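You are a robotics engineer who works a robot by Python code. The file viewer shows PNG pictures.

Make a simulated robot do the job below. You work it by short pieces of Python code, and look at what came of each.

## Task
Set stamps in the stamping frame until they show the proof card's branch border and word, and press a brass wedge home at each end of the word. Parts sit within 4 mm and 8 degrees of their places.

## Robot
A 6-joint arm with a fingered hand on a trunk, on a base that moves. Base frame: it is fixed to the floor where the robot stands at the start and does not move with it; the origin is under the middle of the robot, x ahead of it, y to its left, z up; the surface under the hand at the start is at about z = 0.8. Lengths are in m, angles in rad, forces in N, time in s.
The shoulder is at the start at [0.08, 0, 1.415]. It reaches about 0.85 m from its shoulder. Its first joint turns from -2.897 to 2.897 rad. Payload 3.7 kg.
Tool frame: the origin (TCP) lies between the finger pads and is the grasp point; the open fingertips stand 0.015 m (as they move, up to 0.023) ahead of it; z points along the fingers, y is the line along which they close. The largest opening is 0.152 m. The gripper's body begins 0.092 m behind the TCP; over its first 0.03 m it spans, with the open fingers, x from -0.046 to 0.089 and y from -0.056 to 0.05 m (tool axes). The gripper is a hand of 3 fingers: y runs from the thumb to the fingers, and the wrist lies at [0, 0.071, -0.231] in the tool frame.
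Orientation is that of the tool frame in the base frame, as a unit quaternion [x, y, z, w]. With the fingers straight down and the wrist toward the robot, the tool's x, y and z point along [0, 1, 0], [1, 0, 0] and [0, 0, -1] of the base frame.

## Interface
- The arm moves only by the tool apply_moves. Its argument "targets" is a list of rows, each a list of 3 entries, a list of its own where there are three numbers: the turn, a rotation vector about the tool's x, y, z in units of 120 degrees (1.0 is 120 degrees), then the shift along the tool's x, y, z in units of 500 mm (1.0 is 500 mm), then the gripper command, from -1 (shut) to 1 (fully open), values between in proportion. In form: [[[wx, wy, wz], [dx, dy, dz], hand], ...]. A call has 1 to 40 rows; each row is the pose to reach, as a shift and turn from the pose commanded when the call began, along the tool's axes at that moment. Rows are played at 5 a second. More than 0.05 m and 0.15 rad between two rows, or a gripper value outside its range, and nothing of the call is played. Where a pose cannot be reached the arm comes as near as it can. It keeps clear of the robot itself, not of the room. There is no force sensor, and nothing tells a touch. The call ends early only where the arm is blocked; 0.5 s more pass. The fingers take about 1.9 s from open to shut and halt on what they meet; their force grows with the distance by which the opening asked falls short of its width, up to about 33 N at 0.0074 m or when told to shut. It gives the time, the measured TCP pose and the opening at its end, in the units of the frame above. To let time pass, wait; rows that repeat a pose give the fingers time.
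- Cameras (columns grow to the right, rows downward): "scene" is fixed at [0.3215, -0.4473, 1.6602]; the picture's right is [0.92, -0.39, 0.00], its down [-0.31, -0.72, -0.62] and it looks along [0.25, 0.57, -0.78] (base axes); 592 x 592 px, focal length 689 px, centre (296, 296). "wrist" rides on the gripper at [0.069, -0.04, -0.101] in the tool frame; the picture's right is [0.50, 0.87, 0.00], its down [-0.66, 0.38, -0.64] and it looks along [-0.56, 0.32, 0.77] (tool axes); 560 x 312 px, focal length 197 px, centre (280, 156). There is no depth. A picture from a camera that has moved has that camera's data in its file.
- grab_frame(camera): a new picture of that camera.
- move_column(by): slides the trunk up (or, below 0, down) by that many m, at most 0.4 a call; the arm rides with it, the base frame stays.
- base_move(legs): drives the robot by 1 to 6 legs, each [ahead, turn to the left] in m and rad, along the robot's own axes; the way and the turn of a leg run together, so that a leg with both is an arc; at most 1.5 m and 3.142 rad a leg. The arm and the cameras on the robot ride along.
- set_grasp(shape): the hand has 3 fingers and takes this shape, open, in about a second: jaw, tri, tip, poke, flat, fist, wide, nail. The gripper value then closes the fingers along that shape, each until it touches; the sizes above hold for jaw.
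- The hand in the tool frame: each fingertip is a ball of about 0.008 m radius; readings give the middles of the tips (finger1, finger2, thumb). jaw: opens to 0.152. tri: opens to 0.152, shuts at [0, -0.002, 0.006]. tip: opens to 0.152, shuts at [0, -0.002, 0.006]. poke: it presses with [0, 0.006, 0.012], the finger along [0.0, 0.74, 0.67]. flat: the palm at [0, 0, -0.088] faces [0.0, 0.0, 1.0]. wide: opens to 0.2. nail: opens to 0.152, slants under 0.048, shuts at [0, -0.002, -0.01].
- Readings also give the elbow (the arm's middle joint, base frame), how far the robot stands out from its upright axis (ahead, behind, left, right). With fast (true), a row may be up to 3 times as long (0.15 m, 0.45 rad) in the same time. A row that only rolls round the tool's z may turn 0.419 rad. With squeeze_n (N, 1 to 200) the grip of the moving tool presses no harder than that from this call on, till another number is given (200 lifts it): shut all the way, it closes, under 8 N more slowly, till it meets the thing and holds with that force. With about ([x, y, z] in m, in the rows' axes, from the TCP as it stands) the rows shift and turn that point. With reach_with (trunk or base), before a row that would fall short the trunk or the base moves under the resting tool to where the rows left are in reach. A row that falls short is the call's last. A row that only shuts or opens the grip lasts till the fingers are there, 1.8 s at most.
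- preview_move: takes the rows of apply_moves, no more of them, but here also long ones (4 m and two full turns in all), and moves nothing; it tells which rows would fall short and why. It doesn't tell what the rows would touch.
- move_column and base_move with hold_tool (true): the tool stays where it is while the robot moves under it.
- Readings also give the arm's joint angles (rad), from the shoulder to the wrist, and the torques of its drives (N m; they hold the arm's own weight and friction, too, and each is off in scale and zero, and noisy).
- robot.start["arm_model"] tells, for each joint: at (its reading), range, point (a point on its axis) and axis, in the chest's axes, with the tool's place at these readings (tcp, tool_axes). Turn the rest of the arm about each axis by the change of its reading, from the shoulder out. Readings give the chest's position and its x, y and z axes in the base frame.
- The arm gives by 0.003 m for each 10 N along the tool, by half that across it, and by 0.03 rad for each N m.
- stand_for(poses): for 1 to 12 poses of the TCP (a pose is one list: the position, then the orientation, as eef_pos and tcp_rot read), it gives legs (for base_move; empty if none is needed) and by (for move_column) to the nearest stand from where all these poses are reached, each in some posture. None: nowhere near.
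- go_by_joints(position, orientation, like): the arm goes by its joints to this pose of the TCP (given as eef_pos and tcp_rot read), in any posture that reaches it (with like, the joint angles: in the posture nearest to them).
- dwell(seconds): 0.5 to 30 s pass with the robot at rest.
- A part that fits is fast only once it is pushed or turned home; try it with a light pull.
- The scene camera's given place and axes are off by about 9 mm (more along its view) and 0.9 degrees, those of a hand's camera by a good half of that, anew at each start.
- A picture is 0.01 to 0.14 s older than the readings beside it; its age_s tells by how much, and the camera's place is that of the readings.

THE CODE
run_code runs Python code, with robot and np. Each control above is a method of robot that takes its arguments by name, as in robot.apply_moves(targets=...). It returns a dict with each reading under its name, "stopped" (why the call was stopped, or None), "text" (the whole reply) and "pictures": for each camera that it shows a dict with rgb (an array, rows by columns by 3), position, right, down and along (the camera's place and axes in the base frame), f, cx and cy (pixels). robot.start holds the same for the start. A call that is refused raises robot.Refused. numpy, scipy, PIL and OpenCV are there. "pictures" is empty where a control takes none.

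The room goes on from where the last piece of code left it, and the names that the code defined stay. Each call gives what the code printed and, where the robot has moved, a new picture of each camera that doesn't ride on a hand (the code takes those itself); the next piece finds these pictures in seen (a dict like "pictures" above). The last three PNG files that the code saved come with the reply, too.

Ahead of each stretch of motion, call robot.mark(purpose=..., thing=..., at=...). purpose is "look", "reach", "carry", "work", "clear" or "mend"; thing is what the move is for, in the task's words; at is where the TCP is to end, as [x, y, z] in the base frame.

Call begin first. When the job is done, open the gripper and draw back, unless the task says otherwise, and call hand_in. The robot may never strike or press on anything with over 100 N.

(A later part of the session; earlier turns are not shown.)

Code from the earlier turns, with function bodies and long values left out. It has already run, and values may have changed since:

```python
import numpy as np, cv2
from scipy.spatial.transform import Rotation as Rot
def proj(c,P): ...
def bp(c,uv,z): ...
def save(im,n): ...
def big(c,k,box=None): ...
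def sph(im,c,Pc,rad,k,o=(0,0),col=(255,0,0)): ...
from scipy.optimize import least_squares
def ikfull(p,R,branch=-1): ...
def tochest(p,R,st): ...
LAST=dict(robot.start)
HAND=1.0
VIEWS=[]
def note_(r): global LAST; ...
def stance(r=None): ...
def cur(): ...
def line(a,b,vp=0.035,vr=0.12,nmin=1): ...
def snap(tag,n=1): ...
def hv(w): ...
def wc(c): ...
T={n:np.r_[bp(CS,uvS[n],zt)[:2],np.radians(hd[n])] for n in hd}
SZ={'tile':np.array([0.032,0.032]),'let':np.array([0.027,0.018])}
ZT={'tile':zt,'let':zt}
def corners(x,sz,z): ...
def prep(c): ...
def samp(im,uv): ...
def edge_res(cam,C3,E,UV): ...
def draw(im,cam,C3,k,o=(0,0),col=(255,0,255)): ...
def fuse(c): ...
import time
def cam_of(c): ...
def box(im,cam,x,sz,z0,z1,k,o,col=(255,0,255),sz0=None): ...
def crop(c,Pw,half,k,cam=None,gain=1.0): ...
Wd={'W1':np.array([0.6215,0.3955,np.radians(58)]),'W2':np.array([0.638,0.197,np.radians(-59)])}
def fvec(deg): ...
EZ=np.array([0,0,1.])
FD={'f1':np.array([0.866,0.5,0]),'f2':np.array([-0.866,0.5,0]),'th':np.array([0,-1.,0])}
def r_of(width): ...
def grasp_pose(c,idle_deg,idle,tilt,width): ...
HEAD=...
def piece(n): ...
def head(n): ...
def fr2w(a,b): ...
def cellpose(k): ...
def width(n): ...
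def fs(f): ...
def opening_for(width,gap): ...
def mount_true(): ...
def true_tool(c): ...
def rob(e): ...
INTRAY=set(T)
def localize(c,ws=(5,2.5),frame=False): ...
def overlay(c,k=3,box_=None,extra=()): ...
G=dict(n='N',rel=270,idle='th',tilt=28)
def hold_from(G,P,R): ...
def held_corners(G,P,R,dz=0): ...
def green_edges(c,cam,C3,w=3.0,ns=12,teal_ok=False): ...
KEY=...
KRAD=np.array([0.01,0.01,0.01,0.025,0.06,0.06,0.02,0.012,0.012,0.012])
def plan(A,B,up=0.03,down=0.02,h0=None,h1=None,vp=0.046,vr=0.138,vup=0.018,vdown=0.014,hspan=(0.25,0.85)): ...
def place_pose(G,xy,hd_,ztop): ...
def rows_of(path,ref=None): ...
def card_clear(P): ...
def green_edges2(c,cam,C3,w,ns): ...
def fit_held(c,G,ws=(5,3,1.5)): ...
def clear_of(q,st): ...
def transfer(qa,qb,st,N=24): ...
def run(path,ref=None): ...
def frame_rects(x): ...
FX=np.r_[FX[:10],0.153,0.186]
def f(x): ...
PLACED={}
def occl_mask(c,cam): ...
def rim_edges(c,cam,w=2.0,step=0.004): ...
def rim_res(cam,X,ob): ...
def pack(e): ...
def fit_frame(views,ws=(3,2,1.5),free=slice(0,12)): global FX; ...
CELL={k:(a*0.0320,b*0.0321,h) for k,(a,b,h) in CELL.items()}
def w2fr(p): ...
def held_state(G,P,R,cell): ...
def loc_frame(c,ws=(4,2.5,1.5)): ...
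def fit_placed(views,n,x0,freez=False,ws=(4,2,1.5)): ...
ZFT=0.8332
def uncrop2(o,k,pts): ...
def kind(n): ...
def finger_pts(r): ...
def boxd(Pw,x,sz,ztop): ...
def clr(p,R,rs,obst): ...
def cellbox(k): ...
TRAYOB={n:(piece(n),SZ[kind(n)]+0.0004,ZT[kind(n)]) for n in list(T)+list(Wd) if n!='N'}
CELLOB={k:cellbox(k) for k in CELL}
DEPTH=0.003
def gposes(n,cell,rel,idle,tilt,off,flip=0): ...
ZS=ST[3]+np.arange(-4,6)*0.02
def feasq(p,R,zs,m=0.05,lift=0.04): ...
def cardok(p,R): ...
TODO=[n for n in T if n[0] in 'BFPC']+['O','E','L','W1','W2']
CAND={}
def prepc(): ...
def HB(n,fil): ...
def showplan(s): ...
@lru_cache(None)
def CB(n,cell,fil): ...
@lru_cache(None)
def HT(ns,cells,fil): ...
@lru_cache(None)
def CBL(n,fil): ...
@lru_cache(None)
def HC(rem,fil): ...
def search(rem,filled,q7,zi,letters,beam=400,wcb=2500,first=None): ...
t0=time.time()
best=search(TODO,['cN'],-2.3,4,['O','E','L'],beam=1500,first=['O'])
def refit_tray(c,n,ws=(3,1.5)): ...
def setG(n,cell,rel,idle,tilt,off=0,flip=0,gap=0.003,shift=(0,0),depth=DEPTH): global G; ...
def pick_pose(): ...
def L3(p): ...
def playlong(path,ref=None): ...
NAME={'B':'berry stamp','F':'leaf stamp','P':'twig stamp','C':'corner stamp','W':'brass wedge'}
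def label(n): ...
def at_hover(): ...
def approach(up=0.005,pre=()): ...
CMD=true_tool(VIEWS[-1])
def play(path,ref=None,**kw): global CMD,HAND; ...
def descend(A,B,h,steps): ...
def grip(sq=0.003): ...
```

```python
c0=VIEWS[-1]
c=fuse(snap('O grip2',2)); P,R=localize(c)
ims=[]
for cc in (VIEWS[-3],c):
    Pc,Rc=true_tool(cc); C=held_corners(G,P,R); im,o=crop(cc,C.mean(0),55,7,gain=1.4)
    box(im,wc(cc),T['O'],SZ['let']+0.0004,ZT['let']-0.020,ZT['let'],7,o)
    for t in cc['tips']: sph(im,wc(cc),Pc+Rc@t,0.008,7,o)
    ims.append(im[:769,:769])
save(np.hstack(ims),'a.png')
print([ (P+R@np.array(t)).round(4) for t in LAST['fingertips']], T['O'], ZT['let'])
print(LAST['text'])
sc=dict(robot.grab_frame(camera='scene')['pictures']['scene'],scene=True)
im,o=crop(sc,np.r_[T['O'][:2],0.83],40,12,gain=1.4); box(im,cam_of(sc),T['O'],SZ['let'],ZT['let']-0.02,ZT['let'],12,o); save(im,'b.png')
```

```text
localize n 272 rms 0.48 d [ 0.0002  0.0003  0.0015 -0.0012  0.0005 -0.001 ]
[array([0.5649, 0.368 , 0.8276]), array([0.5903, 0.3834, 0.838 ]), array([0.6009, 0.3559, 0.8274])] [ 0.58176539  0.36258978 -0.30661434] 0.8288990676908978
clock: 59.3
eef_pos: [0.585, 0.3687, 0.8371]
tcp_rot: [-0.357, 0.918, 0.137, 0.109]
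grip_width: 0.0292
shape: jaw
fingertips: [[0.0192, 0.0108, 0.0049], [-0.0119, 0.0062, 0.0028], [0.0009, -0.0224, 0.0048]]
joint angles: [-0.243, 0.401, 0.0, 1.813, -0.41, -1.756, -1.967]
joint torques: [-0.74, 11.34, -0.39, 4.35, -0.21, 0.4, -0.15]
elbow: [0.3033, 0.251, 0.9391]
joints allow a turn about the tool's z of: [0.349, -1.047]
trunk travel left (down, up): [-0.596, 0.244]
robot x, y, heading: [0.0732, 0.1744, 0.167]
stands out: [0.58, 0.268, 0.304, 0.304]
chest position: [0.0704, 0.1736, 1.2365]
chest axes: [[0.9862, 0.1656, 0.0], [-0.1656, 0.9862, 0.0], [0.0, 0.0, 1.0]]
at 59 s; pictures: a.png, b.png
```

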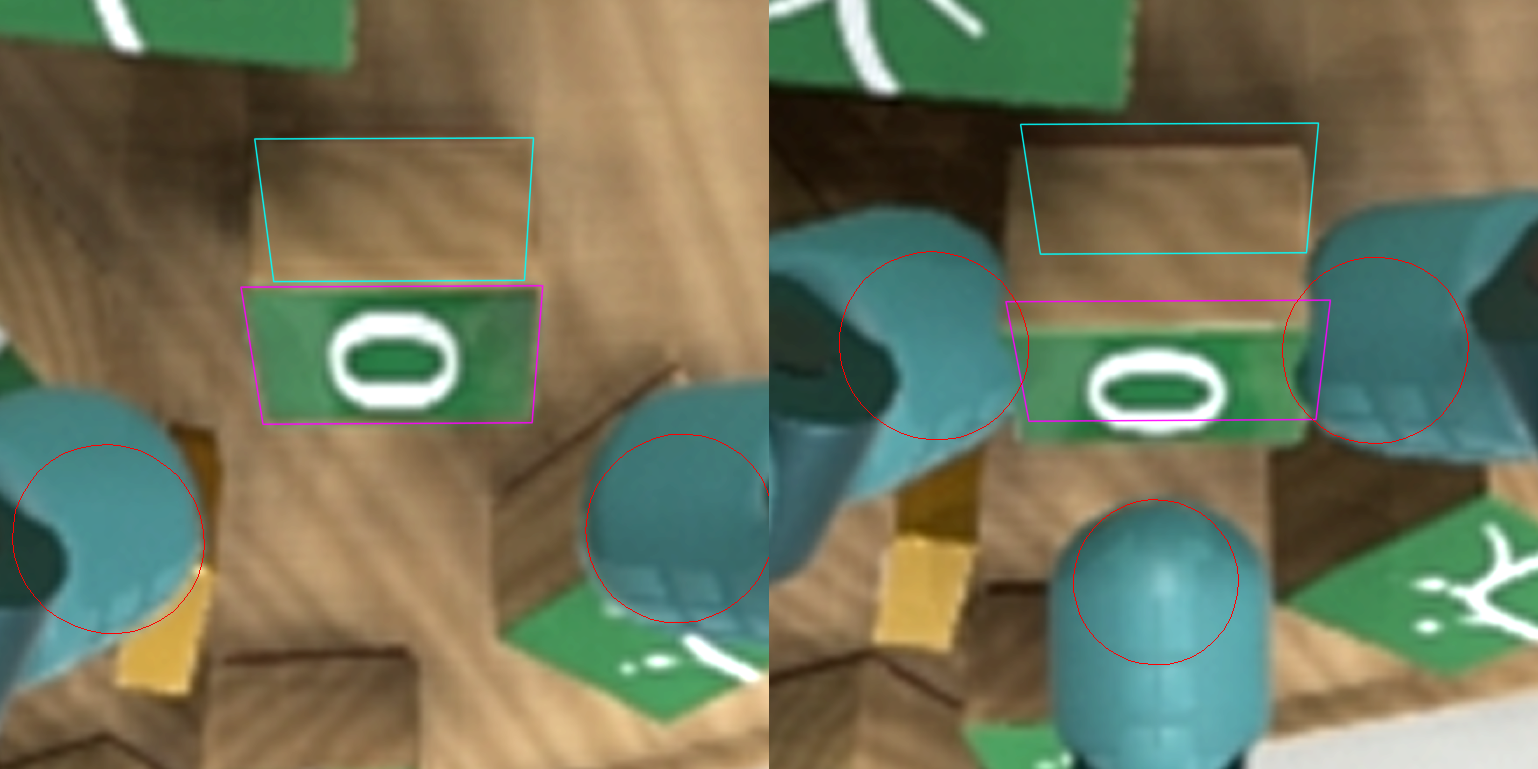

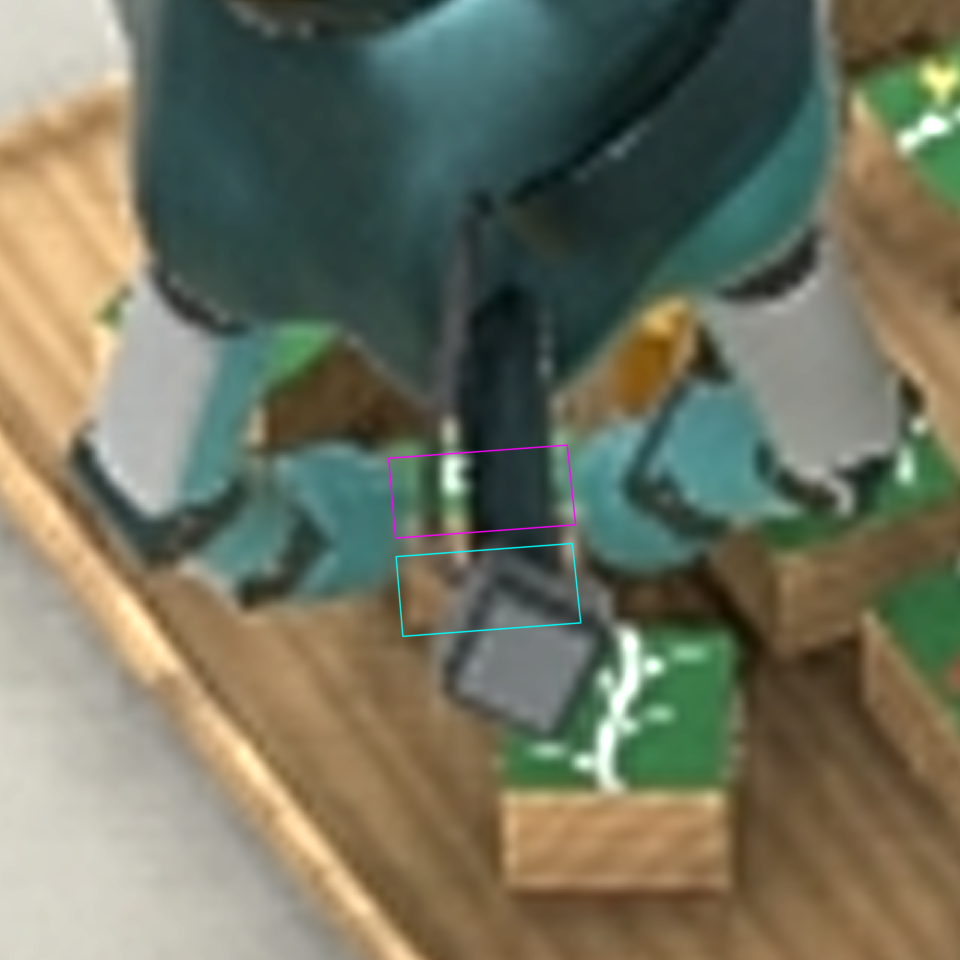

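```python
G['H0']=G['H']
robot.mark(purpose='carry',thing='stamp O',at=L3(np.r_[cellpose('cO')[0],0.84]))
P,R=true_tool(VIEWS[-1])
r=play([(P+z*EZ,R,HAND) for z in (0.003,0.009,0.018,0.028,0.036,0.04)],ref=(P,R)); print(r['fingertips'])
c=fuse(snap('O lifted',2)); P,R=localize(c); H=fit_held(c,G)
C=held_corners(G,P,R); im,o=crop(c,C.mean(0),55,7,gain=1.4); draw(im,wc(c),C,7,o); draw(im,wc(c),held_corners(G,P,R,-0.02),7,o,(0,255,255)); save(im,'a.png')
```

```text
t 60.8 stopped None lag mm [ 0.7 -0.4  0.4] [-0.003  0.001 -0.   ] w 0.0286 q [-0.244, 0.463, 0.0, 1.885, -0.424, -1.876, -2.021] chest z 1.2365
[[0.0195, 0.0118, 0.0058], [-0.0178, 0.0101, 0.0049], [-0.0002, -0.0221, 0.0064]]
localize n 242 rms 0.45 d [ 0.0005 -0.0003  0.0006 -0.0021 -0.0002 -0.0009]
held: edges [15  9 24 10] shift mm [ 0.16 -0.88 -0.39] turn deg [-1.18 -0.73  0.63] rms 0.58
at 61 s; pictures: scene, a.png
```

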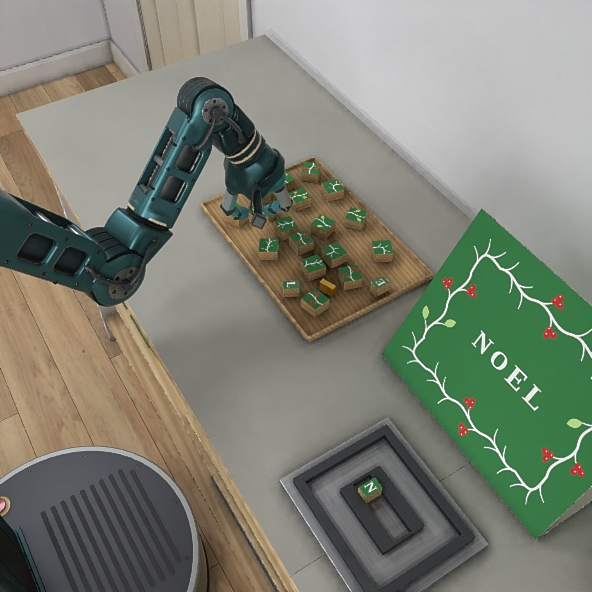

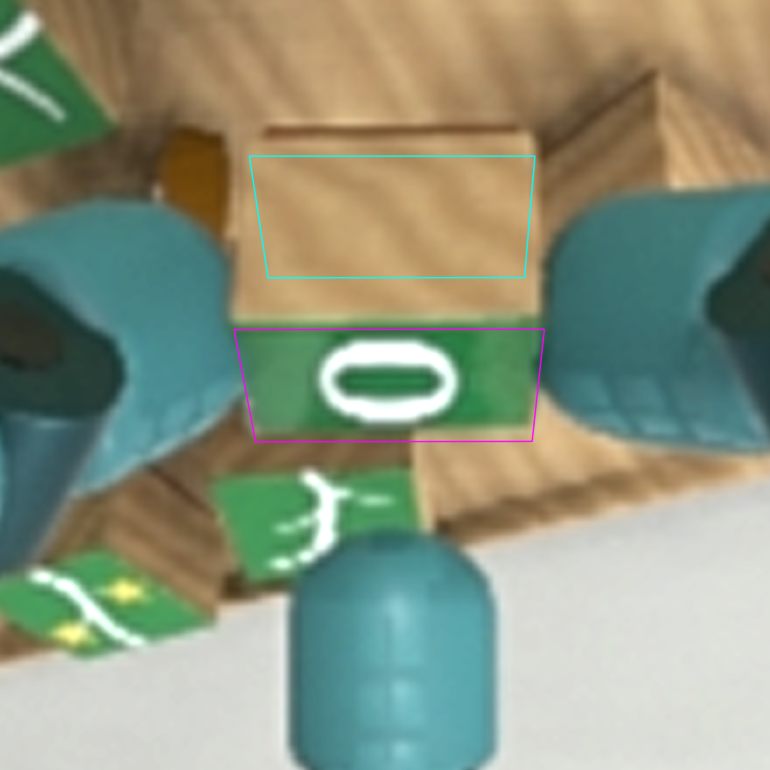

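```python
G['H']=G['H0']=H
def carry(up=0.038,hover=0.027,aside=(0,0)):
    xy,hd_=cellpose(G['cell']); th=np.degrees(FX[2]); xy=xy+aside[0]*fvec(th)[:2]+aside[1]*fvec(th+90)[:2]
    B=place_pose(G,xy,hd_,ZFT+hover)
    path,bad=plan(CMD,B,up=up,down=0.012)
    if len(path)>40:
        path,bad=plan(CMD,B,up=up,down=0.012,vr=0.138*(len(path)-5)/34.); kw=dict(fast=True)
    else: kw={}
    assert not bad and len(path)<=40
    robot.mark(purpose='carry',thing=label(G['n']),at=L3(B[0]-hover*EZ))
    r=play(path,**kw); assert r['stopped'] is None
    return look_place()
def wood_edges(c,cam,top,bot,w):
    """outline of the wooden sides against a background that is not wood: bottom edges and upright edges"""
    prep(c)
    if 'wd' not in c: f=c['rgb'].astype(float); c['wd']=(f[...,0]-f[...,2])/(f.mean(-1)+25)*100
    cen=top.mean(0); vis=[((top[e]+top[(e+1)%4])/2-cen)@(cam['position']-(top[e]+top[(e+1)%4])/2)>0 for e in range(4)]
    segs=[(4+e,4+(e+1)%4) for e in range(4) if vis[e]]+[(e,4+e) for e in range(4) if vis[e]!=vis[e-1]]
    V=np.vstack([top,bot]); q=proj(cam,V); qc=q.mean(0); out=[]; s=np.arange(-w-1,w+1.01,0.25)
    for i,j in segs:
        a,b=q[i],q[j]; L=np.linalg.norm(b-a)
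        if L<6: continue
        t=(b-a)/L; n=np.array([t[1],-t[0]])
        if n@((a+b)/2-qc)<0: n=-n
        if i>=4 and abs((q[i-4]-a)@n)<4: continue
        for f in np.linspace(2.5/L,1-2.5/L,int(L/2)):
            uv=a+(b-a)*f+s[:,None]*n; g=samp(c['wd'],uv); dg=g[:-4]-g[4:]; k=np.argmax(dg); p0=uv[k+2]
            s2=np.arange(-2,2.01,0.25); u2=p0+s2[:,None]*n; g2=samp(c['wd'],u2)
            if g2[:2].mean()<25 or g2[-2:].mean()>10 or g2[-2:].mean()<-22 or samp(c['gm'],u2).max()>10: continue
            rb=samp(c['f3'][0],u2)-samp(c['f3'][2],u2); hi,lo=rb[:2].mean(),rb[-2:].mean()
            out.append((i,j,p0+(-2+np.trapezoid(np.clip((rb-lo)/(hi-lo),-.1,1.1),s2))*n))
    return out
def fit_held(c,G,ws=(5,3,1.5),wood=False,tilt_sd=0.02):
    mp,mr=mount_true(); cam=dict(position=mp,right=mr[:,0],down=mr[:,1],along=mr[:,2],f=c['f'],cx=c['cx'],cy=c['cy'])
    p0,R0_=G['H0']; sz=SZ[kind(G['n'])]; loc=corners([0,0,0],sz+0.0002,0); x=np.zeros(6); pv=G['pv']
    tl=corners([0,0,0],sz+0.0004,0); bl=corners([0,0,0],sz+0.0004,-0.0203)
    sd=np.array([0.008,0.008,0.04]); sd[0 if G['rel']%180 else 1]=tilt_sd    # it can swing about the pinch line only
    def pose(x):
        Rd=Rot.from_rotvec(R0_@x[3:]).as_matrix(); return pv+Rd@(p0-pv)+R0_@x[:3],Rd@R0_
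    for w in ws:
        p_,R_=pose(x); e=green_edges2(c,cam,p_+loc@R_.T,w,24)
        E=np.array([a for a,_ in e]); UV=np.array([b for _,b in e])
        we=wood_edges(c,cam,p_+tl@R_.T,p_+bl@R_.T,max(w,3)) if wood else []
        if we: I,J,WU=pack(we)
        def f(x):
            p_,R_=pose(x); r=[rob(edge_res(cam,p_+loc@R_.T,E,UV)/0.3),x[:2]/0.002,x[2:3]/0.0002,x[3:]/sd]
            if we:
                q=proj(cam,p_+np.vstack([tl,bl])@R_.T); t=q[J]-q[I]; t/=np.linalg.norm(t,axis=1)[:,None]; d=WU-q[I]
                r.append(rob((d[:,0]*t[:,1]-d[:,1]*t[:,0])/0.5))
            return np.concatenate(r)
        s=least_squares(f,x,x_scale=0.001); x=s.x
    print('held: edges',np.bincount(E,minlength=4),len(we),'shift mm',(x[:3]*1e3).round(2),'turn deg',np.degrees(x[3:]).round(2),'rms %.2f'%np.sqrt(np.mean(s.fun**2)))
    G['pts']=[u for _,u in e]+[u for _,_,u in we]
    return pose(x)
def placed_update(c,names=None):
    for n in (names or PLACED):
        if n[0]=='W': continue
        x=PLACED[n]; C=corners(x,SZ[kind(n)],ZFT); e=green_edges(c,wc(c),C,2.0,20)
        if len(e)<10: continue
        E=np.array([a for a,_ in e]); UV=np.array([b for _,b in e])
        s=least_squares(lambda y: np.r_[rob(edge_res(wc(c),corners(y,SZ[kind(n)],ZFT),E,UV)/0.4),(y-x)/[0.0002,0.0002,0.006]],x,x_scale=0.001); PLACED[n]=s.x
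def placed_print():
    print('placed:',' '.join('%s(%.1f,%.1f,%.1f)'%(n,*((w2fr(x)-CELL[WHERE[n]][:2])*1e3),(np.degrees(x[2]-FX[2])+45)%90-45) for n,x in PLACED.items()))
WHERE={'N':'cN'}
def look_place(upd=True):
    c=fuse(snap(G['n']+' place',2)); P,R=loc_frame(c); G['H']=fit_held(c,G,wood=True,tilt_sd=0.06); held_state(G,P,R,G['cell'])
    if upd: placed_update(c)
    placed_print()
    C=held_corners(G,P,R); k=6; im,o=crop(c,held_corners(G,P,R,-0.02).mean(0),85,k,gain=1.5); cam=wc(c)
    draw(im,cam,C,k,o); draw(im,cam,held_corners(G,P,R,-0.0203),k,o,(0,255,255))
    for Cf in frame_rects(FX)[:3]: draw(im,cam,Cf,k,o,(255,128,0))
    for n,x in PLACED.items(): draw(im,cam,corners(x,SZ[kind(n)],ZFT),k,o,(255,255,0))
    for p_ in G['pts']: cv2.circle(im,tuple(np.round((p_-o)*k).astype(int)),1,(255,0,0),-1)
    save(im,'a.png'); return c
c=carry(up=0.004,aside=(0,-0.0015))
```

```text
plan rows 47 card 0.042 low(mid) 0.837 elbow 0.948 bad [] qend [ 1.02  0.8   0.    1.19  0.46 -1.61  2.9 ]
plan rows 38 card 0.041 low(mid) 0.837 elbow 0.948 bad [] qend [ 1.02  0.8   0.    1.19  0.46 -1.61  2.9 ]
t 68.7 stopped None lag mm [ 1.3 -2.6  1.4] [ 0.005 -0.002  0.003] w 0.0285 q [1.021, 0.798, 0.0, 1.196, 0.461, -1.614, 2.899] chest z 1.2365
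frame loc n 93 99 rms 0.47 d [-0.0002 -0.0004  0.0006 -0.0021 -0.0004 -0.0007]
held: edges [12  0 19  7] 18 shift mm [-0.34 -0.35  0.12] turn deg [-0.1  -0.13  0.15] rms 0.49
stamp vs cell: top mm [ 0.14 -3.25] foot mm [ 0.25 -3.27] ztop 0.8613 turn -0.09 lean 0.32
placed: N(-0.5,-1.0,-0.1)
at 69 s; pictures: scene, a.png
```

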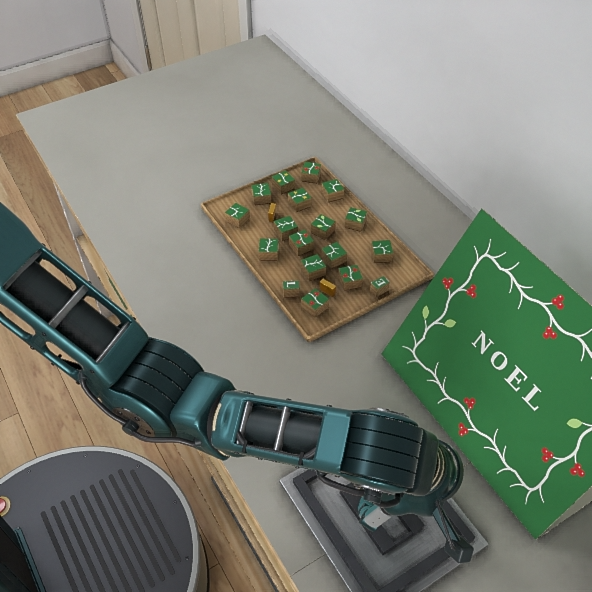

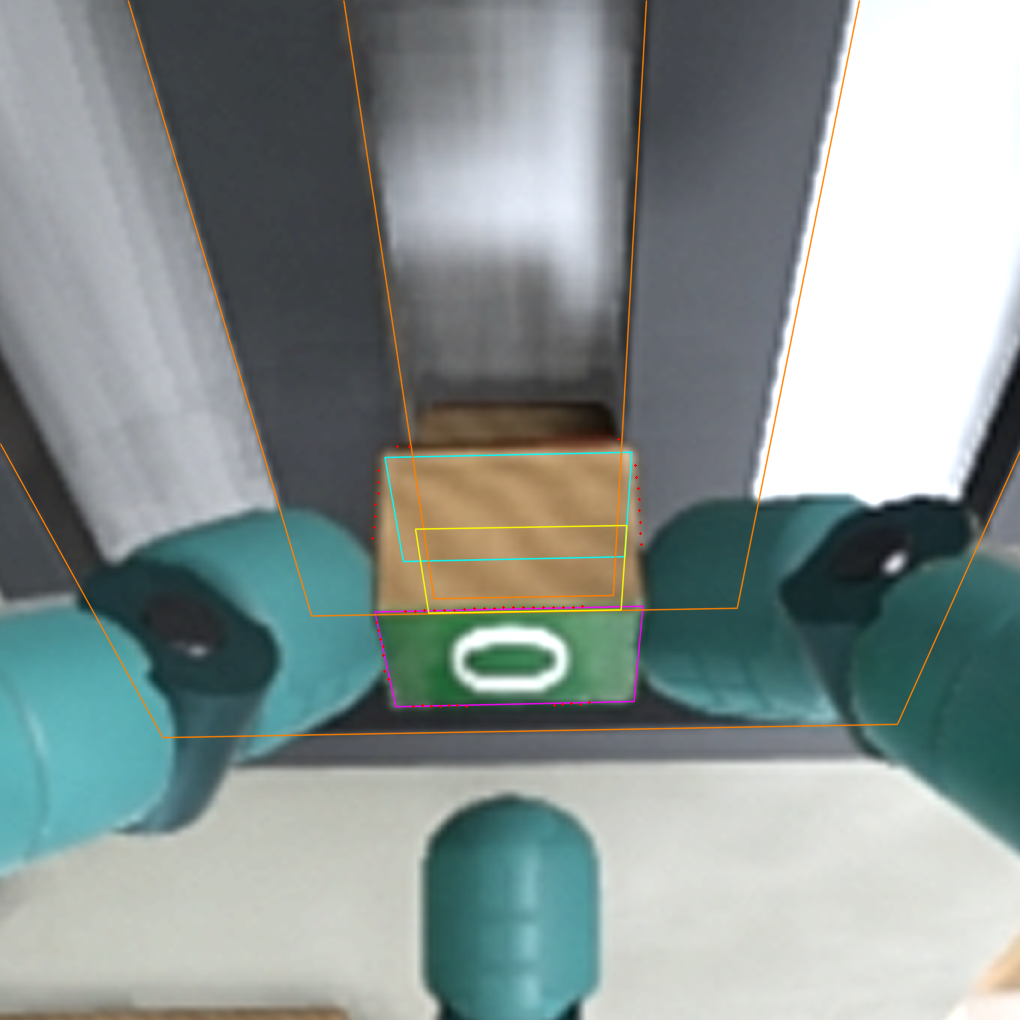

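```python
def cell_xy(aside):
    xy,hd_=cellpose(G['cell']); th=np.degrees(FX[2]); return xy+aside[0]*fvec(th)[:2]+aside[1]*fvec(th+90)[:2],hd_
def lower(aside=(0,0),final=None,z=0.001,look=True):
    P,R=true_tool(VIEWS[-1]); xy,hd_=cell_xy(aside); B=place_pose(G,xy,hd_,ZFT+z); dz=P[2]-B[0][2]
    hs=[dz-0.002,0.017,0.011,0.007,0.003,0] if dz>0.021 else [dz-0.001]+[h for h in(0.011,0.007,0.003,0) if h<dz-0.003]
    path=[(B[0]+h*EZ,B[1],HAND) for h in hs]
    if final is not None:
        B2=place_pose(G,cell_xy(final)[0],hd_,ZFT+z); path+=[(0.5*(B[0]+B2[0]),B[1],HAND),(B2[0],B[1],HAND)]
    r=play(path,ref=(P,R)); print('torques',r['joint torques'])
    return look_place(upd=False)
c=lower(aside=(0,-0.002),final=(0,0),z=0.0015)
```

```text
t 70.4 stopped None lag mm [-0.8 -3.2  1.3] [ 0.005 -0.004  0.003] w 0.0292 q [1.019, 0.771, 0.0, 1.143, 0.457, -1.55, 2.868] chest z 1.2366
torques [-0.73, 13.5, -0.73, 4.15, 0.2, -0.11, -0.13]
frame loc n 141 151 rms 0.57 d [-0.0004 -0.0004  0.001  -0.0011  0.0007 -0.0003]
held: edges [ 4  0 17  4] 29 shift mm [ 0.01 -0.94  0.04] turn deg [-9.25 -0.31  2.  ] rms 0.79
stamp vs cell: top mm [-0.7  -1.88] foot mm [-0.56 -5.19] ztop 0.8338 turn 1.82 lean 9.08
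placed: N(-0.5,-1.0,-0.1)
at 70 s; pictures: scene, a.png
```

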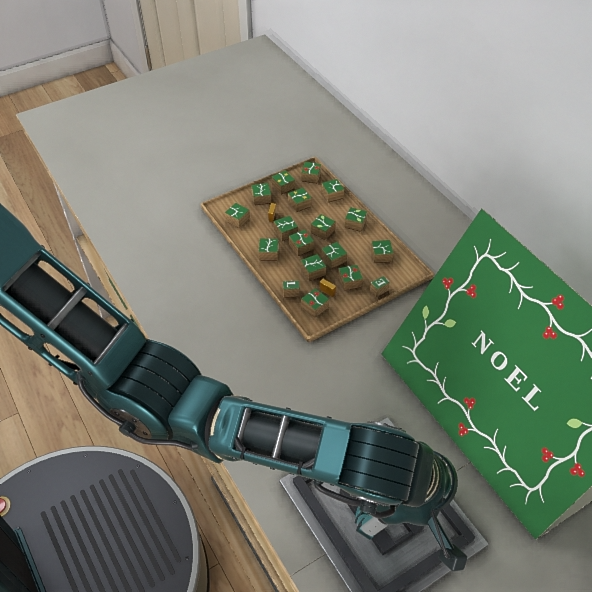

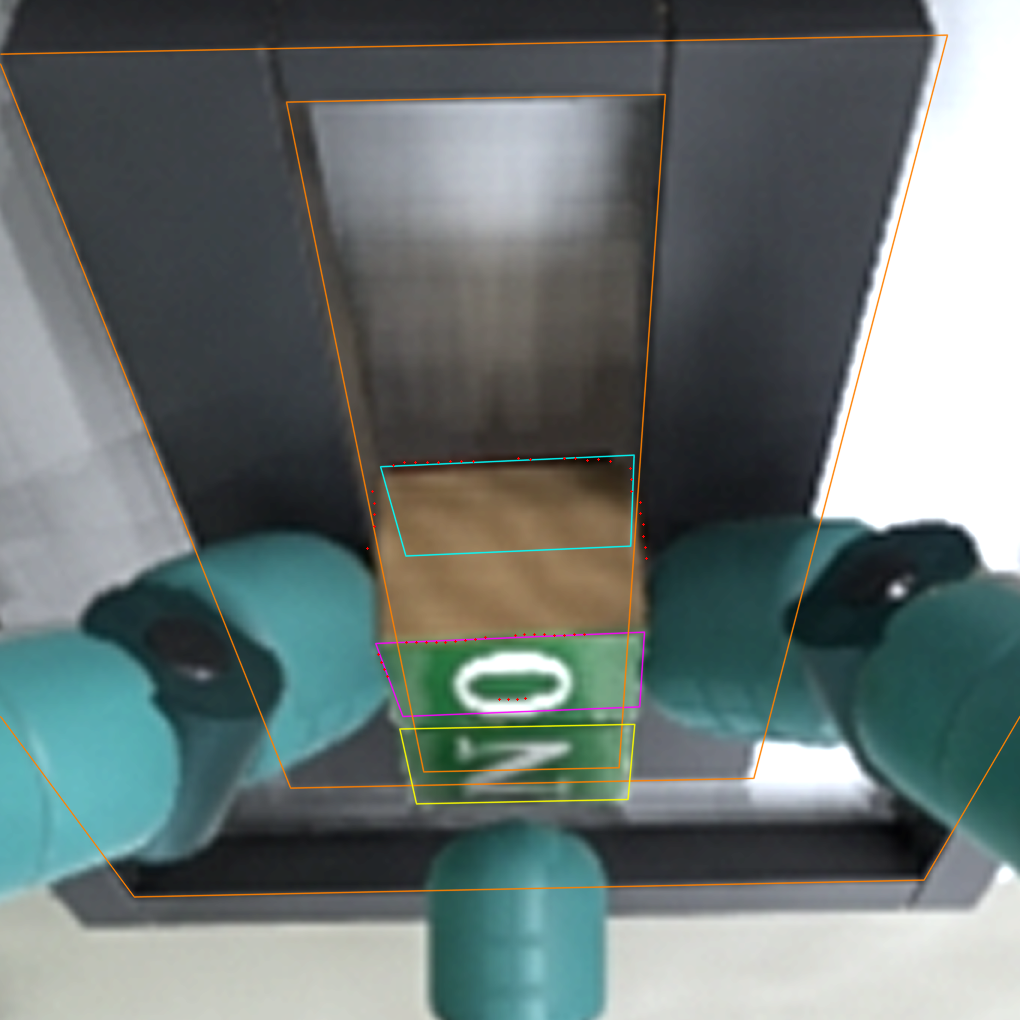

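```python
c=VIEWS[-1]; P,R=true_tool(c)
G['H']=fit_held(VIEWS[-2],G,wood=True,tilt_sd=0.06); held_state(G,P,R,'cO')
G['H0']=G['H']; G['H']=fit_held(c,G,ws=(1.5,1.0),wood=True,tilt_sd=0.01); held_state(G,P,R,'cO')
def prepc():
    for n in CAND:
        for c_ in CAND[n]:
            c_['za']=[i for i,q in enumerate(c_['fa']) if q is not None]; c_['zb']=[i for i,q in enumerate(c_['fb']) if q is not None]
            c_['qa']=c_['fa'][c_['za'][len(c_['za'])//2]][6]; c_['qb']=c_['fb'][c_['zb'][len(c_['zb'])//2]][6]
            along=(n[0] in 'BFP' and c_['rel']%180==90) or n[0]=='C'
            c_['base']=abs(c_['off'])*1e3*0.3+((0.16 if along else 0.06)*c_['tilt'] if c_['idle']=='f2' else 0)+(0 if c_['idle']=='th' else 0.7)+(1.0 if along and n[0]!='C' else 0)+max(1.5,abs(c_['qa']-c_['qb'])*1.3)
    CB.cache_clear(); HT.cache_clear(); HC.cache_clear(); CBL.cache_clear()
prepc()
REM=[n for n in TODO if n!='O']; FILLED=['cN','cO']
for first in (['E'],None):
    t0=time.time(); best=search(REM,FILLED,2.87,4,['E','L'],beam=1000,first=first); print(time.time()-t0); showplan(best)
```

```text
held: edges [12  0 19  7] 18 shift mm [-0.34 -0.35  0.12] turn deg [-0.1  -0.13  0.15] rms 0.49
stamp vs cell: top mm [-0.94 -1.6 ] foot mm [-0.92 -1.57] ztop 0.8344 turn -0.04 lean 0.10
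held: edges [ 3  0 18  4] 15 shift mm [0.15 0.63 0.1 ] turn deg [-0.1  -0.08  2.59] rms 0.84
stamp vs cell: top mm [-0.91 -0.99] foot mm [-0.86 -1.  ] ztop 0.8345 turn 2.55 lean 0.15
50.26679062843323
cost 196.6
E  -> cE  flip   0 rel 270 idle th tilt  0 off  0  q7 1.4 -> -2.4 trunk 1.20 1.20  clear 2.2 3.0
C4 -> BR  flip   0 rel 180 idle f2 tilt  0 off  0  q7 -2.6 -> -2.0 trunk 1.20 1.20  clear 4.0 3.0
F2 -> R1  flip   0 rel  90 idle f1 tilt 20 off -4  q7 -2.4 -> 1.6 trunk 1.20 1.20  clear 3.2 3.0
B1 -> R2  flip   0 rel 180 idle th tilt 20 off  7  q7 2.3 -> 2.0 trunk 1.20 1.20  clear 4.0 2.1
L  -> cL  flip   0 rel 270 idle f1 tilt 27 off  0  q7 2.9 -> 1.7 trunk 1.20 1.20  clear 4.0 2.6
B4 -> D2  flip   0 rel 270 idle th tilt 27 off  0  q7 2.5 -> 2.0 trunk 1.26 1.26  clear 4.0 3.0
P1 -> T1  flip   0 rel 270 idle f1 tilt 27 off  0  q7 1.7 -> -2.8 trunk 1.26 1.26  clear 4.0 3.0
P4 -> D3  flip   0 rel   0 idle f2 tilt 20 off  0  q7 -1.9 -> 2.7 trunk 1.26 1.26  clear 4.0 -0.7
C1 -> TL  flip   0 rel 270 idle f1 tilt 27 off  0  q7 1.3 -> 1.9 trunk 1.26 1.26  clear 4.0 3.0
B2 -> L1  flip   0 rel 180 idle f1 tilt  0 off -4  q7 2.8 -> -2.9 trunk 1.26 1.26  clear 4.0 0.8
C2 -> TR  flip   0 rel  90 idle f2 tilt 12 off  0  q7 -2.1 -> -1.8 trunk 1.26 1.26  clear 4.0 3.0
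P3 -> T3  flip   0 rel 180 idle f2 tilt  0 off -7  q7 2.2 -> 2.8 trunk 1.26 1.26  clear 3.3 -2.1
B3 -> T2  flip   0 rel   0 idle f1 tilt 12 off  0  q7 2.7 -> 1.8 trunk 1.26 1.26  clear 4.0 -3.5
C3 -> BL  flip   0 rel 180 idle th tilt 20 off  0  q7 1.5 -> -2.2 trunk 1.26 1.26  clear 4.0 3.0
F1 -> L2  flip   0 rel   0 idle th tilt 27 off -7  q7 -1.8 -> 2.0 trunk 1.26 1.26  clear 4.0 3.0
P2 -> D1  flip   0 rel   0 idle f2 tilt 20 off  0  q7 2.4 -> 2.8 trunk 1.26 1.26  clear 3.7 -1.1
W1 -> wL  flip   0 rel 270 idle f1 tilt 12 off  0  q7 2.0 -> 1.8 trunk 1.26 1.26  clear 4.0 -4.0
W2 -> wR  flip 180 rel  90 idle f2 tilt 12 off  0  q7 1.6 -> 2.7 trunk 1.32 1.32  clear 4.0 -4.0
68.95798420906067
cost 194.1
C1 -> BL  flip   0 rel 180 idle f1 tilt  0 off  0  q7 2.9 -> 1.8 trunk 1.24 1.30  clear 3.6 3.0
B2 -> L1  flip   0 rel 270 idle f1 tilt 20 off  7  q7 1.1 -> 1.8 trunk 1.30 1.30  clear 2.0 2.6
E  -> cE  flip   0 rel 270 idle th tilt  0 off  0  q7 1.4 -> -2.4 trunk 1.20 1.20  clear 4.0 3.0
C4 -> TL  flip   0 rel   0 idle th tilt 27 off  0  q7 -1.5 -> 2.1 trunk 1.30 1.30  clear 4.0 3.0
F1 -> R1  flip   0 rel  90 idle th tilt 20 off  0  q7 2.2 -> -2.2 trunk 1.30 1.30  clear 3.6 3.0
F2 -> L2  flip   0 rel   0 idle f2 tilt 20 off -7  q7 -2.9 -> -1.8 trunk 1.30 1.30  clear 3.0 2.2
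C3 -> BR  flip   0 rel  90 idle f1 tilt 20 off  0  q7 0.9 -> 1.6 trunk 1.30 1.30  clear 3.1 3.0
B1 -> R2  flip   0 rel 180 idle th tilt 20 off  7  q7 2.3 -> 2.0 trunk 1.30 1.30  clear 4.0 2.1
L  -> cL  flip   0 rel 270 idle f1 tilt 27 off  0  q7 2.9 -> 1.7 trunk 1.20 1.20  clear 4.0 2.6
C2 -> TR  flip   0 rel  90 idle th tilt 12 off  0  q7 1.8 -> 2.1 trunk 1.20 1.20  clear 4.0 3.0
B4 -> D2  flip   0 rel 270 idle th tilt 27 off  0  q7 2.5 -> 2.0 trunk 1.32 1.32  clear 4.0 3.0
P1 -> T1  flip   0 rel   0 idle th tilt  0 off -4  q7 2.3 -> -2.3 trunk 1.32 1.32  clear 4.0 -0.5
P4 -> D3  flip   0 rel   0 idle f2 tilt 20 off  0  q7 -1.9 -> 2.7 trunk 1.32 1.32  clear 4.0 -0.7
P3 -> T3  flip   0 rel 180 idle f2 tilt  0 off -7  q7 2.2 -> 2.8 trunk 1.32 1.32  clear 3.3 -2.1
B3 -> T2  flip   0 rel   0 idle f1 tilt 12 off  0  q7 2.7 -> 1.8 trunk 1.32 1.32  clear 4.0 -3.5
P2 -> D1  flip   0 rel   0 idle f2 tilt 20 off  0  q7 2.4 -> 2.8 trunk 1.32 1.32  clear 3.7 -1.1
W1 -> wL  flip   0 rel 270 idle f1 tilt 12 off  0  q7 2.0 -> 1.8 trunk 1.32 1.32  clear 4.0 -4.0
W2 -> wR  flip 180 rel  90 idle f2 tilt 12 off  0  q7 1.6 -> 2.7 trunk 1.32 1.32  clear 4.0 -4.0
at 70 s; pictures: none, as the robot has not moved
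```

```python
def release_rows(gap=0.003,shift=(0,0),pre=None):
    """rows from the commanded pose; shifts in frame axes (up, left)"""
    th=np.degrees(FX[2]); f2w=lambda a: a[0]*fvec(th)+a[1]*fvec(th+90)
    p,R=CMD; ho=hv(opening_for(width(G['n']),gap)); rows=[]
    if pre is not None: p=p+f2w(pre); rows+=[(p,R,HAND),(p,R,HAND)]
    rows+=[(p+f2w(shift),R,ho),(p+f2w(shift),R,ho)]
    return rows
def book(extra=(0,0)):
    P,R=true_tool(VIEWS[-1]); p_,R_=G['H']; pw=P+R@p_; th=np.degrees(FX[2])
    PLACED[G['n']]=np.r_[pw[:2]+extra[0]*fvec(th)[:2]+extra[1]*fvec(th+90)[:2],FX[2]]; WHERE[G['n']]=G['cell']
    if G['n'] in REM: REM.remove(G['n'])
    if G['cell'] not in FILLED: FILLED.append(G['cell'])
def let_go(**kw):
    rows=release_rows(**kw); book(kw.get('pre') or (0,0))
    robot.mark(purpose='clear',thing=label(G['n']),at=L3(rows[-1][0]+0.02*EZ))
    return rows
def column(by):
    global CMD
    r=note_(robot.move_column(by=float(by))); CMD=(CMD[0]+by*EZ,CMD[1]); print('trunk',r['chest position'][2],r['stopped'],'lag',((cur()[0]-CMD[0])*1e3).round(1))
def approach(up=0.03,trunk=0,start=None,pre=(),hover=0.022):
    """pre: release rows played first, in the same call; trunk<0: the last of the way down is by the trunk"""
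    gp,gR=pick_pose(); ho=hv(opening_for(width(G['n']),G['gap'])); A=pre[-1][:2] if pre else CMD; h0=pre[-1][2] if pre else HAND
    B=(gp+G['shift']+(hover-min(trunk,0))*EZ,gR); kw={}
    dn=0.012 if trunk>=0 else 0.002
    path,bad=plan(A,B,up=up,down=dn,h0=h0,h1=ho)
    if len(path)+len(pre)>40:
        path,bad=plan(A,B,up=up,down=dn,h0=h0,h1=ho,vr=0.138*(len(path)-4)/(35.-len(pre))); kw=dict(fast=True)
    assert not bad and len(path)+len(pre)<=40
    robot.mark(purpose='reach',thing=label(G['n']),at=L3(gp))
    r=play(path if not pre else list(pre)+path,**kw); assert r['stopped'] is None
    if trunk<0: column(trunk)
    return at_hover()
def clear_off(rows,lift=0.022):
    p,R,h=rows[-1]; r=play(rows+[(p+z*lift*EZ,R,h) for z in(0.25,0.7,1)]); assert r['stopped'] is None
rows=let_go(pre=(0.0003,0.0015),gap=0.003)
clear_off(rows,0.03)
c=fuse(snap('O set',2)); P,R=loc_frame(c); placed_update(c); placed_print()
save(np.clip(overlay(c,5,(170,0,400,220),extra=[corners(x,SZ[kind(n)],ZFT) for n,x in PLACED.items()])*1.4,0,255).astype(np.uint8),'b.png')
setG('E','cE',270,'th',0,depth=0.004)
gp,gR=pick_pose(); print([round(card_clear(k)-r_,3) for k,r_ in zip(gp+KEY@gR.T,KRAD)], ikfull(*tochest(gp,gR,stance()[:3]+(1.1965,))).round(2), ikfull(*tochest(gp+0.04*EZ,gR,stance()[:3]+(1.1965,))).round(2))
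```

```text
t 73.0 stopped None lag mm [ 0.2 -0.6  2.9] [0.    0.002 0.001] w 0.0392 q [1.016, 0.791, 0.0, 1.227, 0.456, -1.641, 2.915] chest z 1.2365
frame loc n 100 141 rms 0.46 d [ 0.0004 -0.0011  0.001  -0.001  -0.0003 -0.0005]
placed: N(-0.2,-0.8,-0.1) O(-0.3,0.5,0.1)
[np.float64(0.087), np.float64(0.085), np.float64(0.137), np.float64(0.133), np.float64(0.053), np.float64(0.022), np.float64(0.093), np.float64(0.071), np.float64(0.07), np.float64(0.165)] [ 0.3   1.09  0.    0.58  0.69 -1.85  1.4 ] [ 0.3   1.1   0.    0.71  0.72 -1.95  1.49]
at 73 s; pictures: scene, b.png
```

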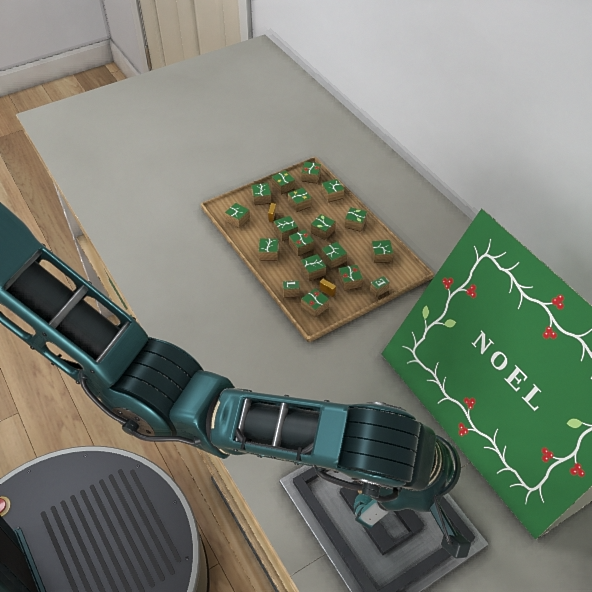

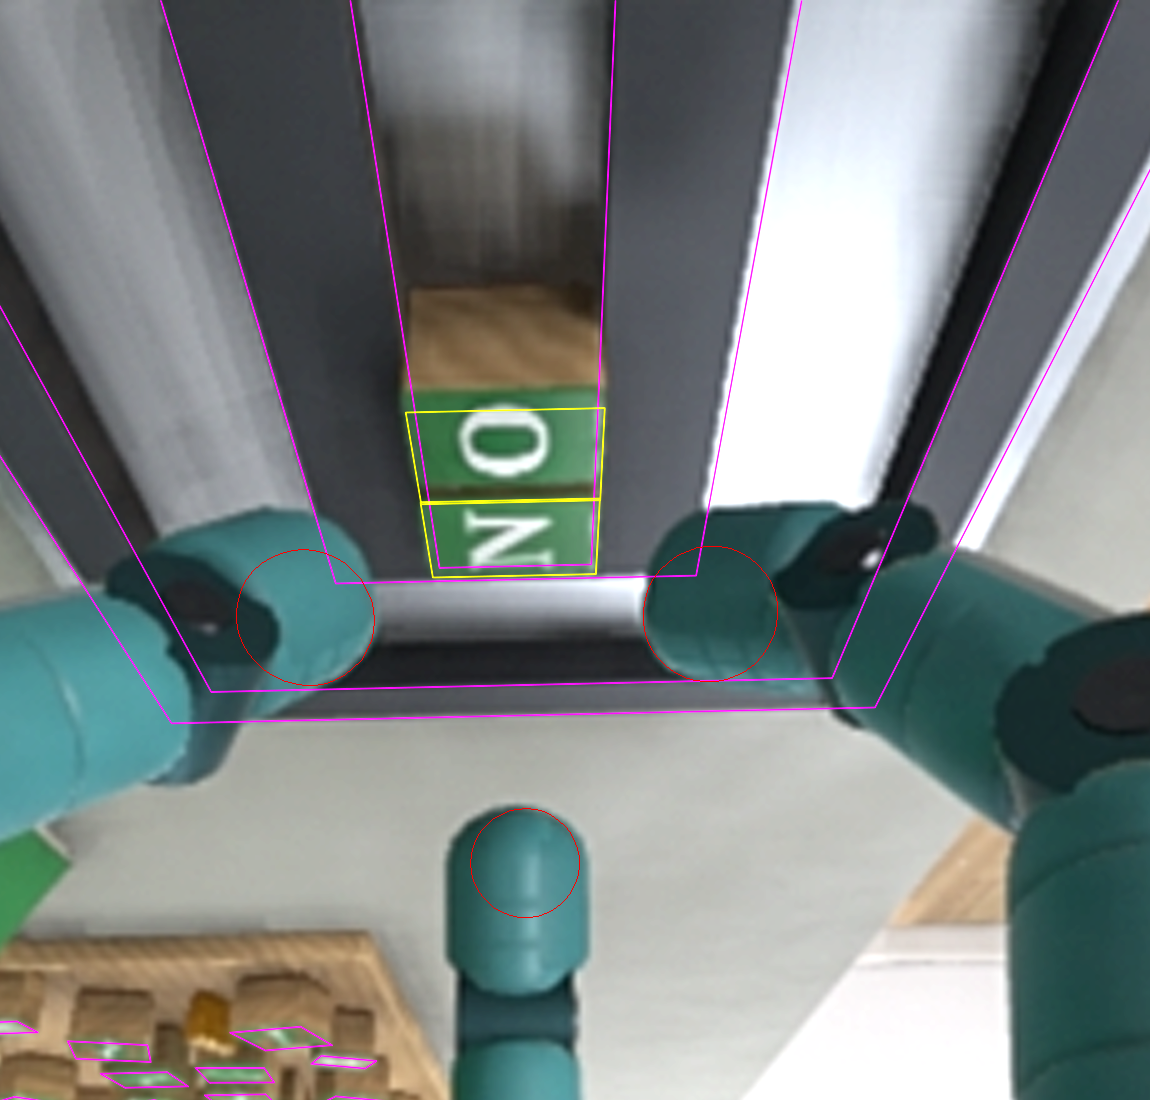

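```python
x=fit_placed([VIEWS[-1]],'O',np.r_[cell_xy((0,-0.003))[0] if False else fr2w(0,0.0086-0.003),FX[2]]); PLACED['O']=x[:3]; placed_print()
c=approach(up=0.005,trunk=-0.04)
```

```text
O at frame mm [-0.19  5.84] turn 0.33 z 0.8332 edges [[13, 1, 19, 12]] rms 0.43
placed: N(-0.2,-0.8,-0.1) O(-0.2,-2.8,0.3)
plan rows 20 card 0.040 low(mid) 0.864 elbow 1.023 bad [] qend [ 0.3   1.09  0.    0.66  0.71 -1.91  1.45]
t 77.4 stopped None lag mm [-2.7 -0.1 -0.5] [-0.002 -0.002  0.001] w 0.0391 q [0.302, 1.075, 0.0, 0.696, 0.709, -1.923, 1.463] chest z 1.2365
trunk 1.1977 None lag [-1.5 -1.9 -2. ]
localize n 214 rms 0.44 d [ 0.0001  0.0004 -0.0004 -0.0001 -0.0002  0.0009]
E not seen well
hover offset mm [-1.8 -1.4 20.9] rot [-0.0006  0.0014 -0.0015]
at 78 s; pictures: scene, a.png
```

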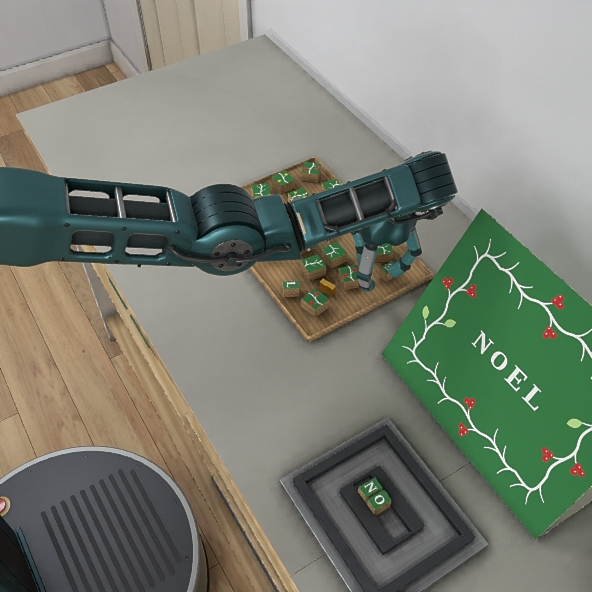

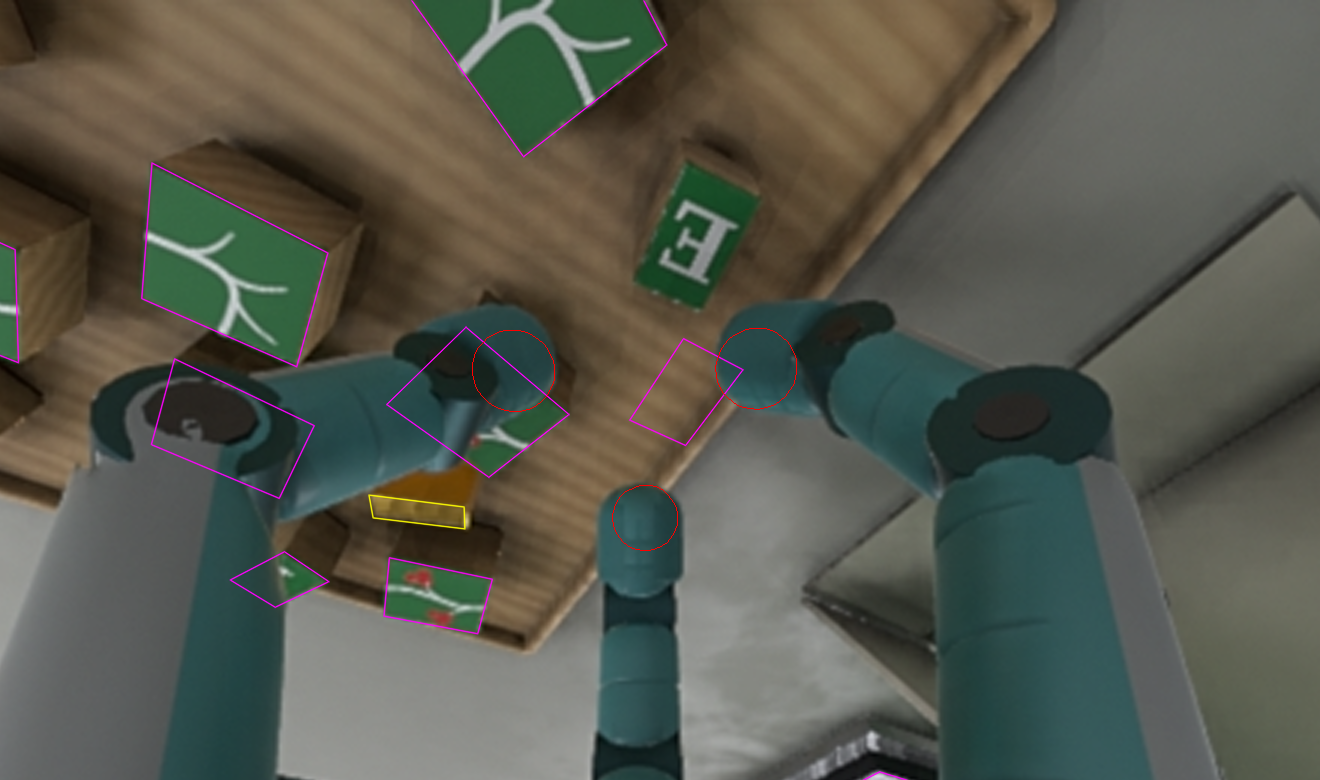

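```python
c=VIEWS[-1]; q_=bp(wc(c),np.array([(690,160),(760,196),(703,311),(635,282)])/3+[60,0],ZT['let']); print(q_.round(4))
dv=(q_[0]+q_[1]-q_[2]-q_[3])/2; Eold=T['E'].copy(); T['E']=np.r_[q_.mean(0)[:2],np.arctan2(dv[1],dv[0])]
T['E']=refit_tray(c,'E'); T['E']=refit_tray(c,'E'); print(Eold,T['E'],np.degrees(T['E'][2]),np.linalg.norm(Eold[:2]-T['E'][:2]))
sc=dict(robot.grab_frame(camera='scene')['pictures']['scene'],scene=True)
im=big(sc,5,(190,140,460,360))
for n in INTRAY: draw(im,cam_of(sc),corners(T[n],SZ[kind(n)],ZT[kind(n)]),5,(190,140))
save(im,'a.png')
def cands(n,cells,tilts=(0,12,20,27)):
    out=[]
    for cell in cells:
        for flip in ((0,180) if n[0] in 'W' else (0,)):
            for rel in ((90,270) if kind(n)!='tile' else (0,90,180,270)):
                for idle in FD:
                    for tilt in tilts:
                        a,b=gposes(n,cell,rel,idle,tilt,0,flip)
                        if not(cardok(*a) and cardok(*b)): continue
                        fa=[feasq(*a,z) for z in ZS]
                        if all(q is None for q in fa): continue
                        fb=[feasq(*b,z) for z in ZS]
                        if all(q is None for q in fb): continue
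                        for off in ((0,) if kind(n)!='tile' else (-0.007,-0.004,0,0.004,0.007)):
                            a,b=gposes(n,cell,rel,idle,tilt,off,flip); w=width(n)
                            ca=clr(*a,(r_of(w)-0.0015,r_of(w+0.006)),{k:v for k,v in TRAYOB.items() if k!=n})
                            cb=clr(*b,(r_of(w)-0.0015,r_of(w+0.003)),{k:v for k,v in CELLOB.items() if k!=cell})
                            out.append(dict(n=n,cell=cell,flip=flip,rel=rel,idle=idle,tilt=tilt,off=off,fa=fa,fb=fb,ca={k:v for k,v in ca.items() if v<0.004},cb={k:v for k,v in cb.items() if v<0.003}))
    return out
TRAYOB={n:(piece(n),SZ[kind(n)]+0.0004,ZT[kind(n)]) for n in list(INTRAY)+list(Wd)}
def showc(L_):
    for c_ in L_: print(c_['n'],c_['cell'],c_['flip'],c_['rel'],c_['idle'],c_['tilt'],c_['off'],fs([None if q is None else np.sign(q[6]) for q in c_['fa']]),fs([None if q is None else np.sign(q[6]) for q in c_['fb']]),{k:round(v*1e3,1) for k,v in c_['ca'].items() if k in INTRAY or k in REM},{k:round(v*1e3,1) for k,v in c_['cb'].items() if k in FILLED})
print(ZS.round(3)); showc(cands('E',['cE']))
for z in (1.12,1.14,1.16,1.18,1.1977):
    gp,gR=pick_pose(); q=ikfull(*tochest(gp,gR,stance()[:3]+(z,))); print(z,None if q is None else q.round(2))
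```

```text
[[0.7563 0.1992 0.8289]
 [0.7602 0.1847 0.8289]
 [0.7358 0.1771 0.8289]
 [0.7315 0.1926 0.8289]]
E refit mm [-0.15  0.02] deg -0.27 edges [20 16 20 18] rms 0.72
E refit mm [-0.02  0.  ] deg -0.08 edges [20 16 20 18] rms 0.71
[0.71684096 0.16590985 0.17530435] [0.74577849 0.18841784 0.27498602] 15.755538228790876 0.036660466133943144
[1.156 1.176 1.196 1.216 1.236 1.256 1.276 1.296 1.316 1.336]
E cE 0 90 f1 0 0 +++++++... ......---. {} {'cN': -11.2, 'cO': 0.8}
1.12 None
1.14 None
1.16 None
1.18 None
1.1977 None
at 78 s; pictures: a.png
```

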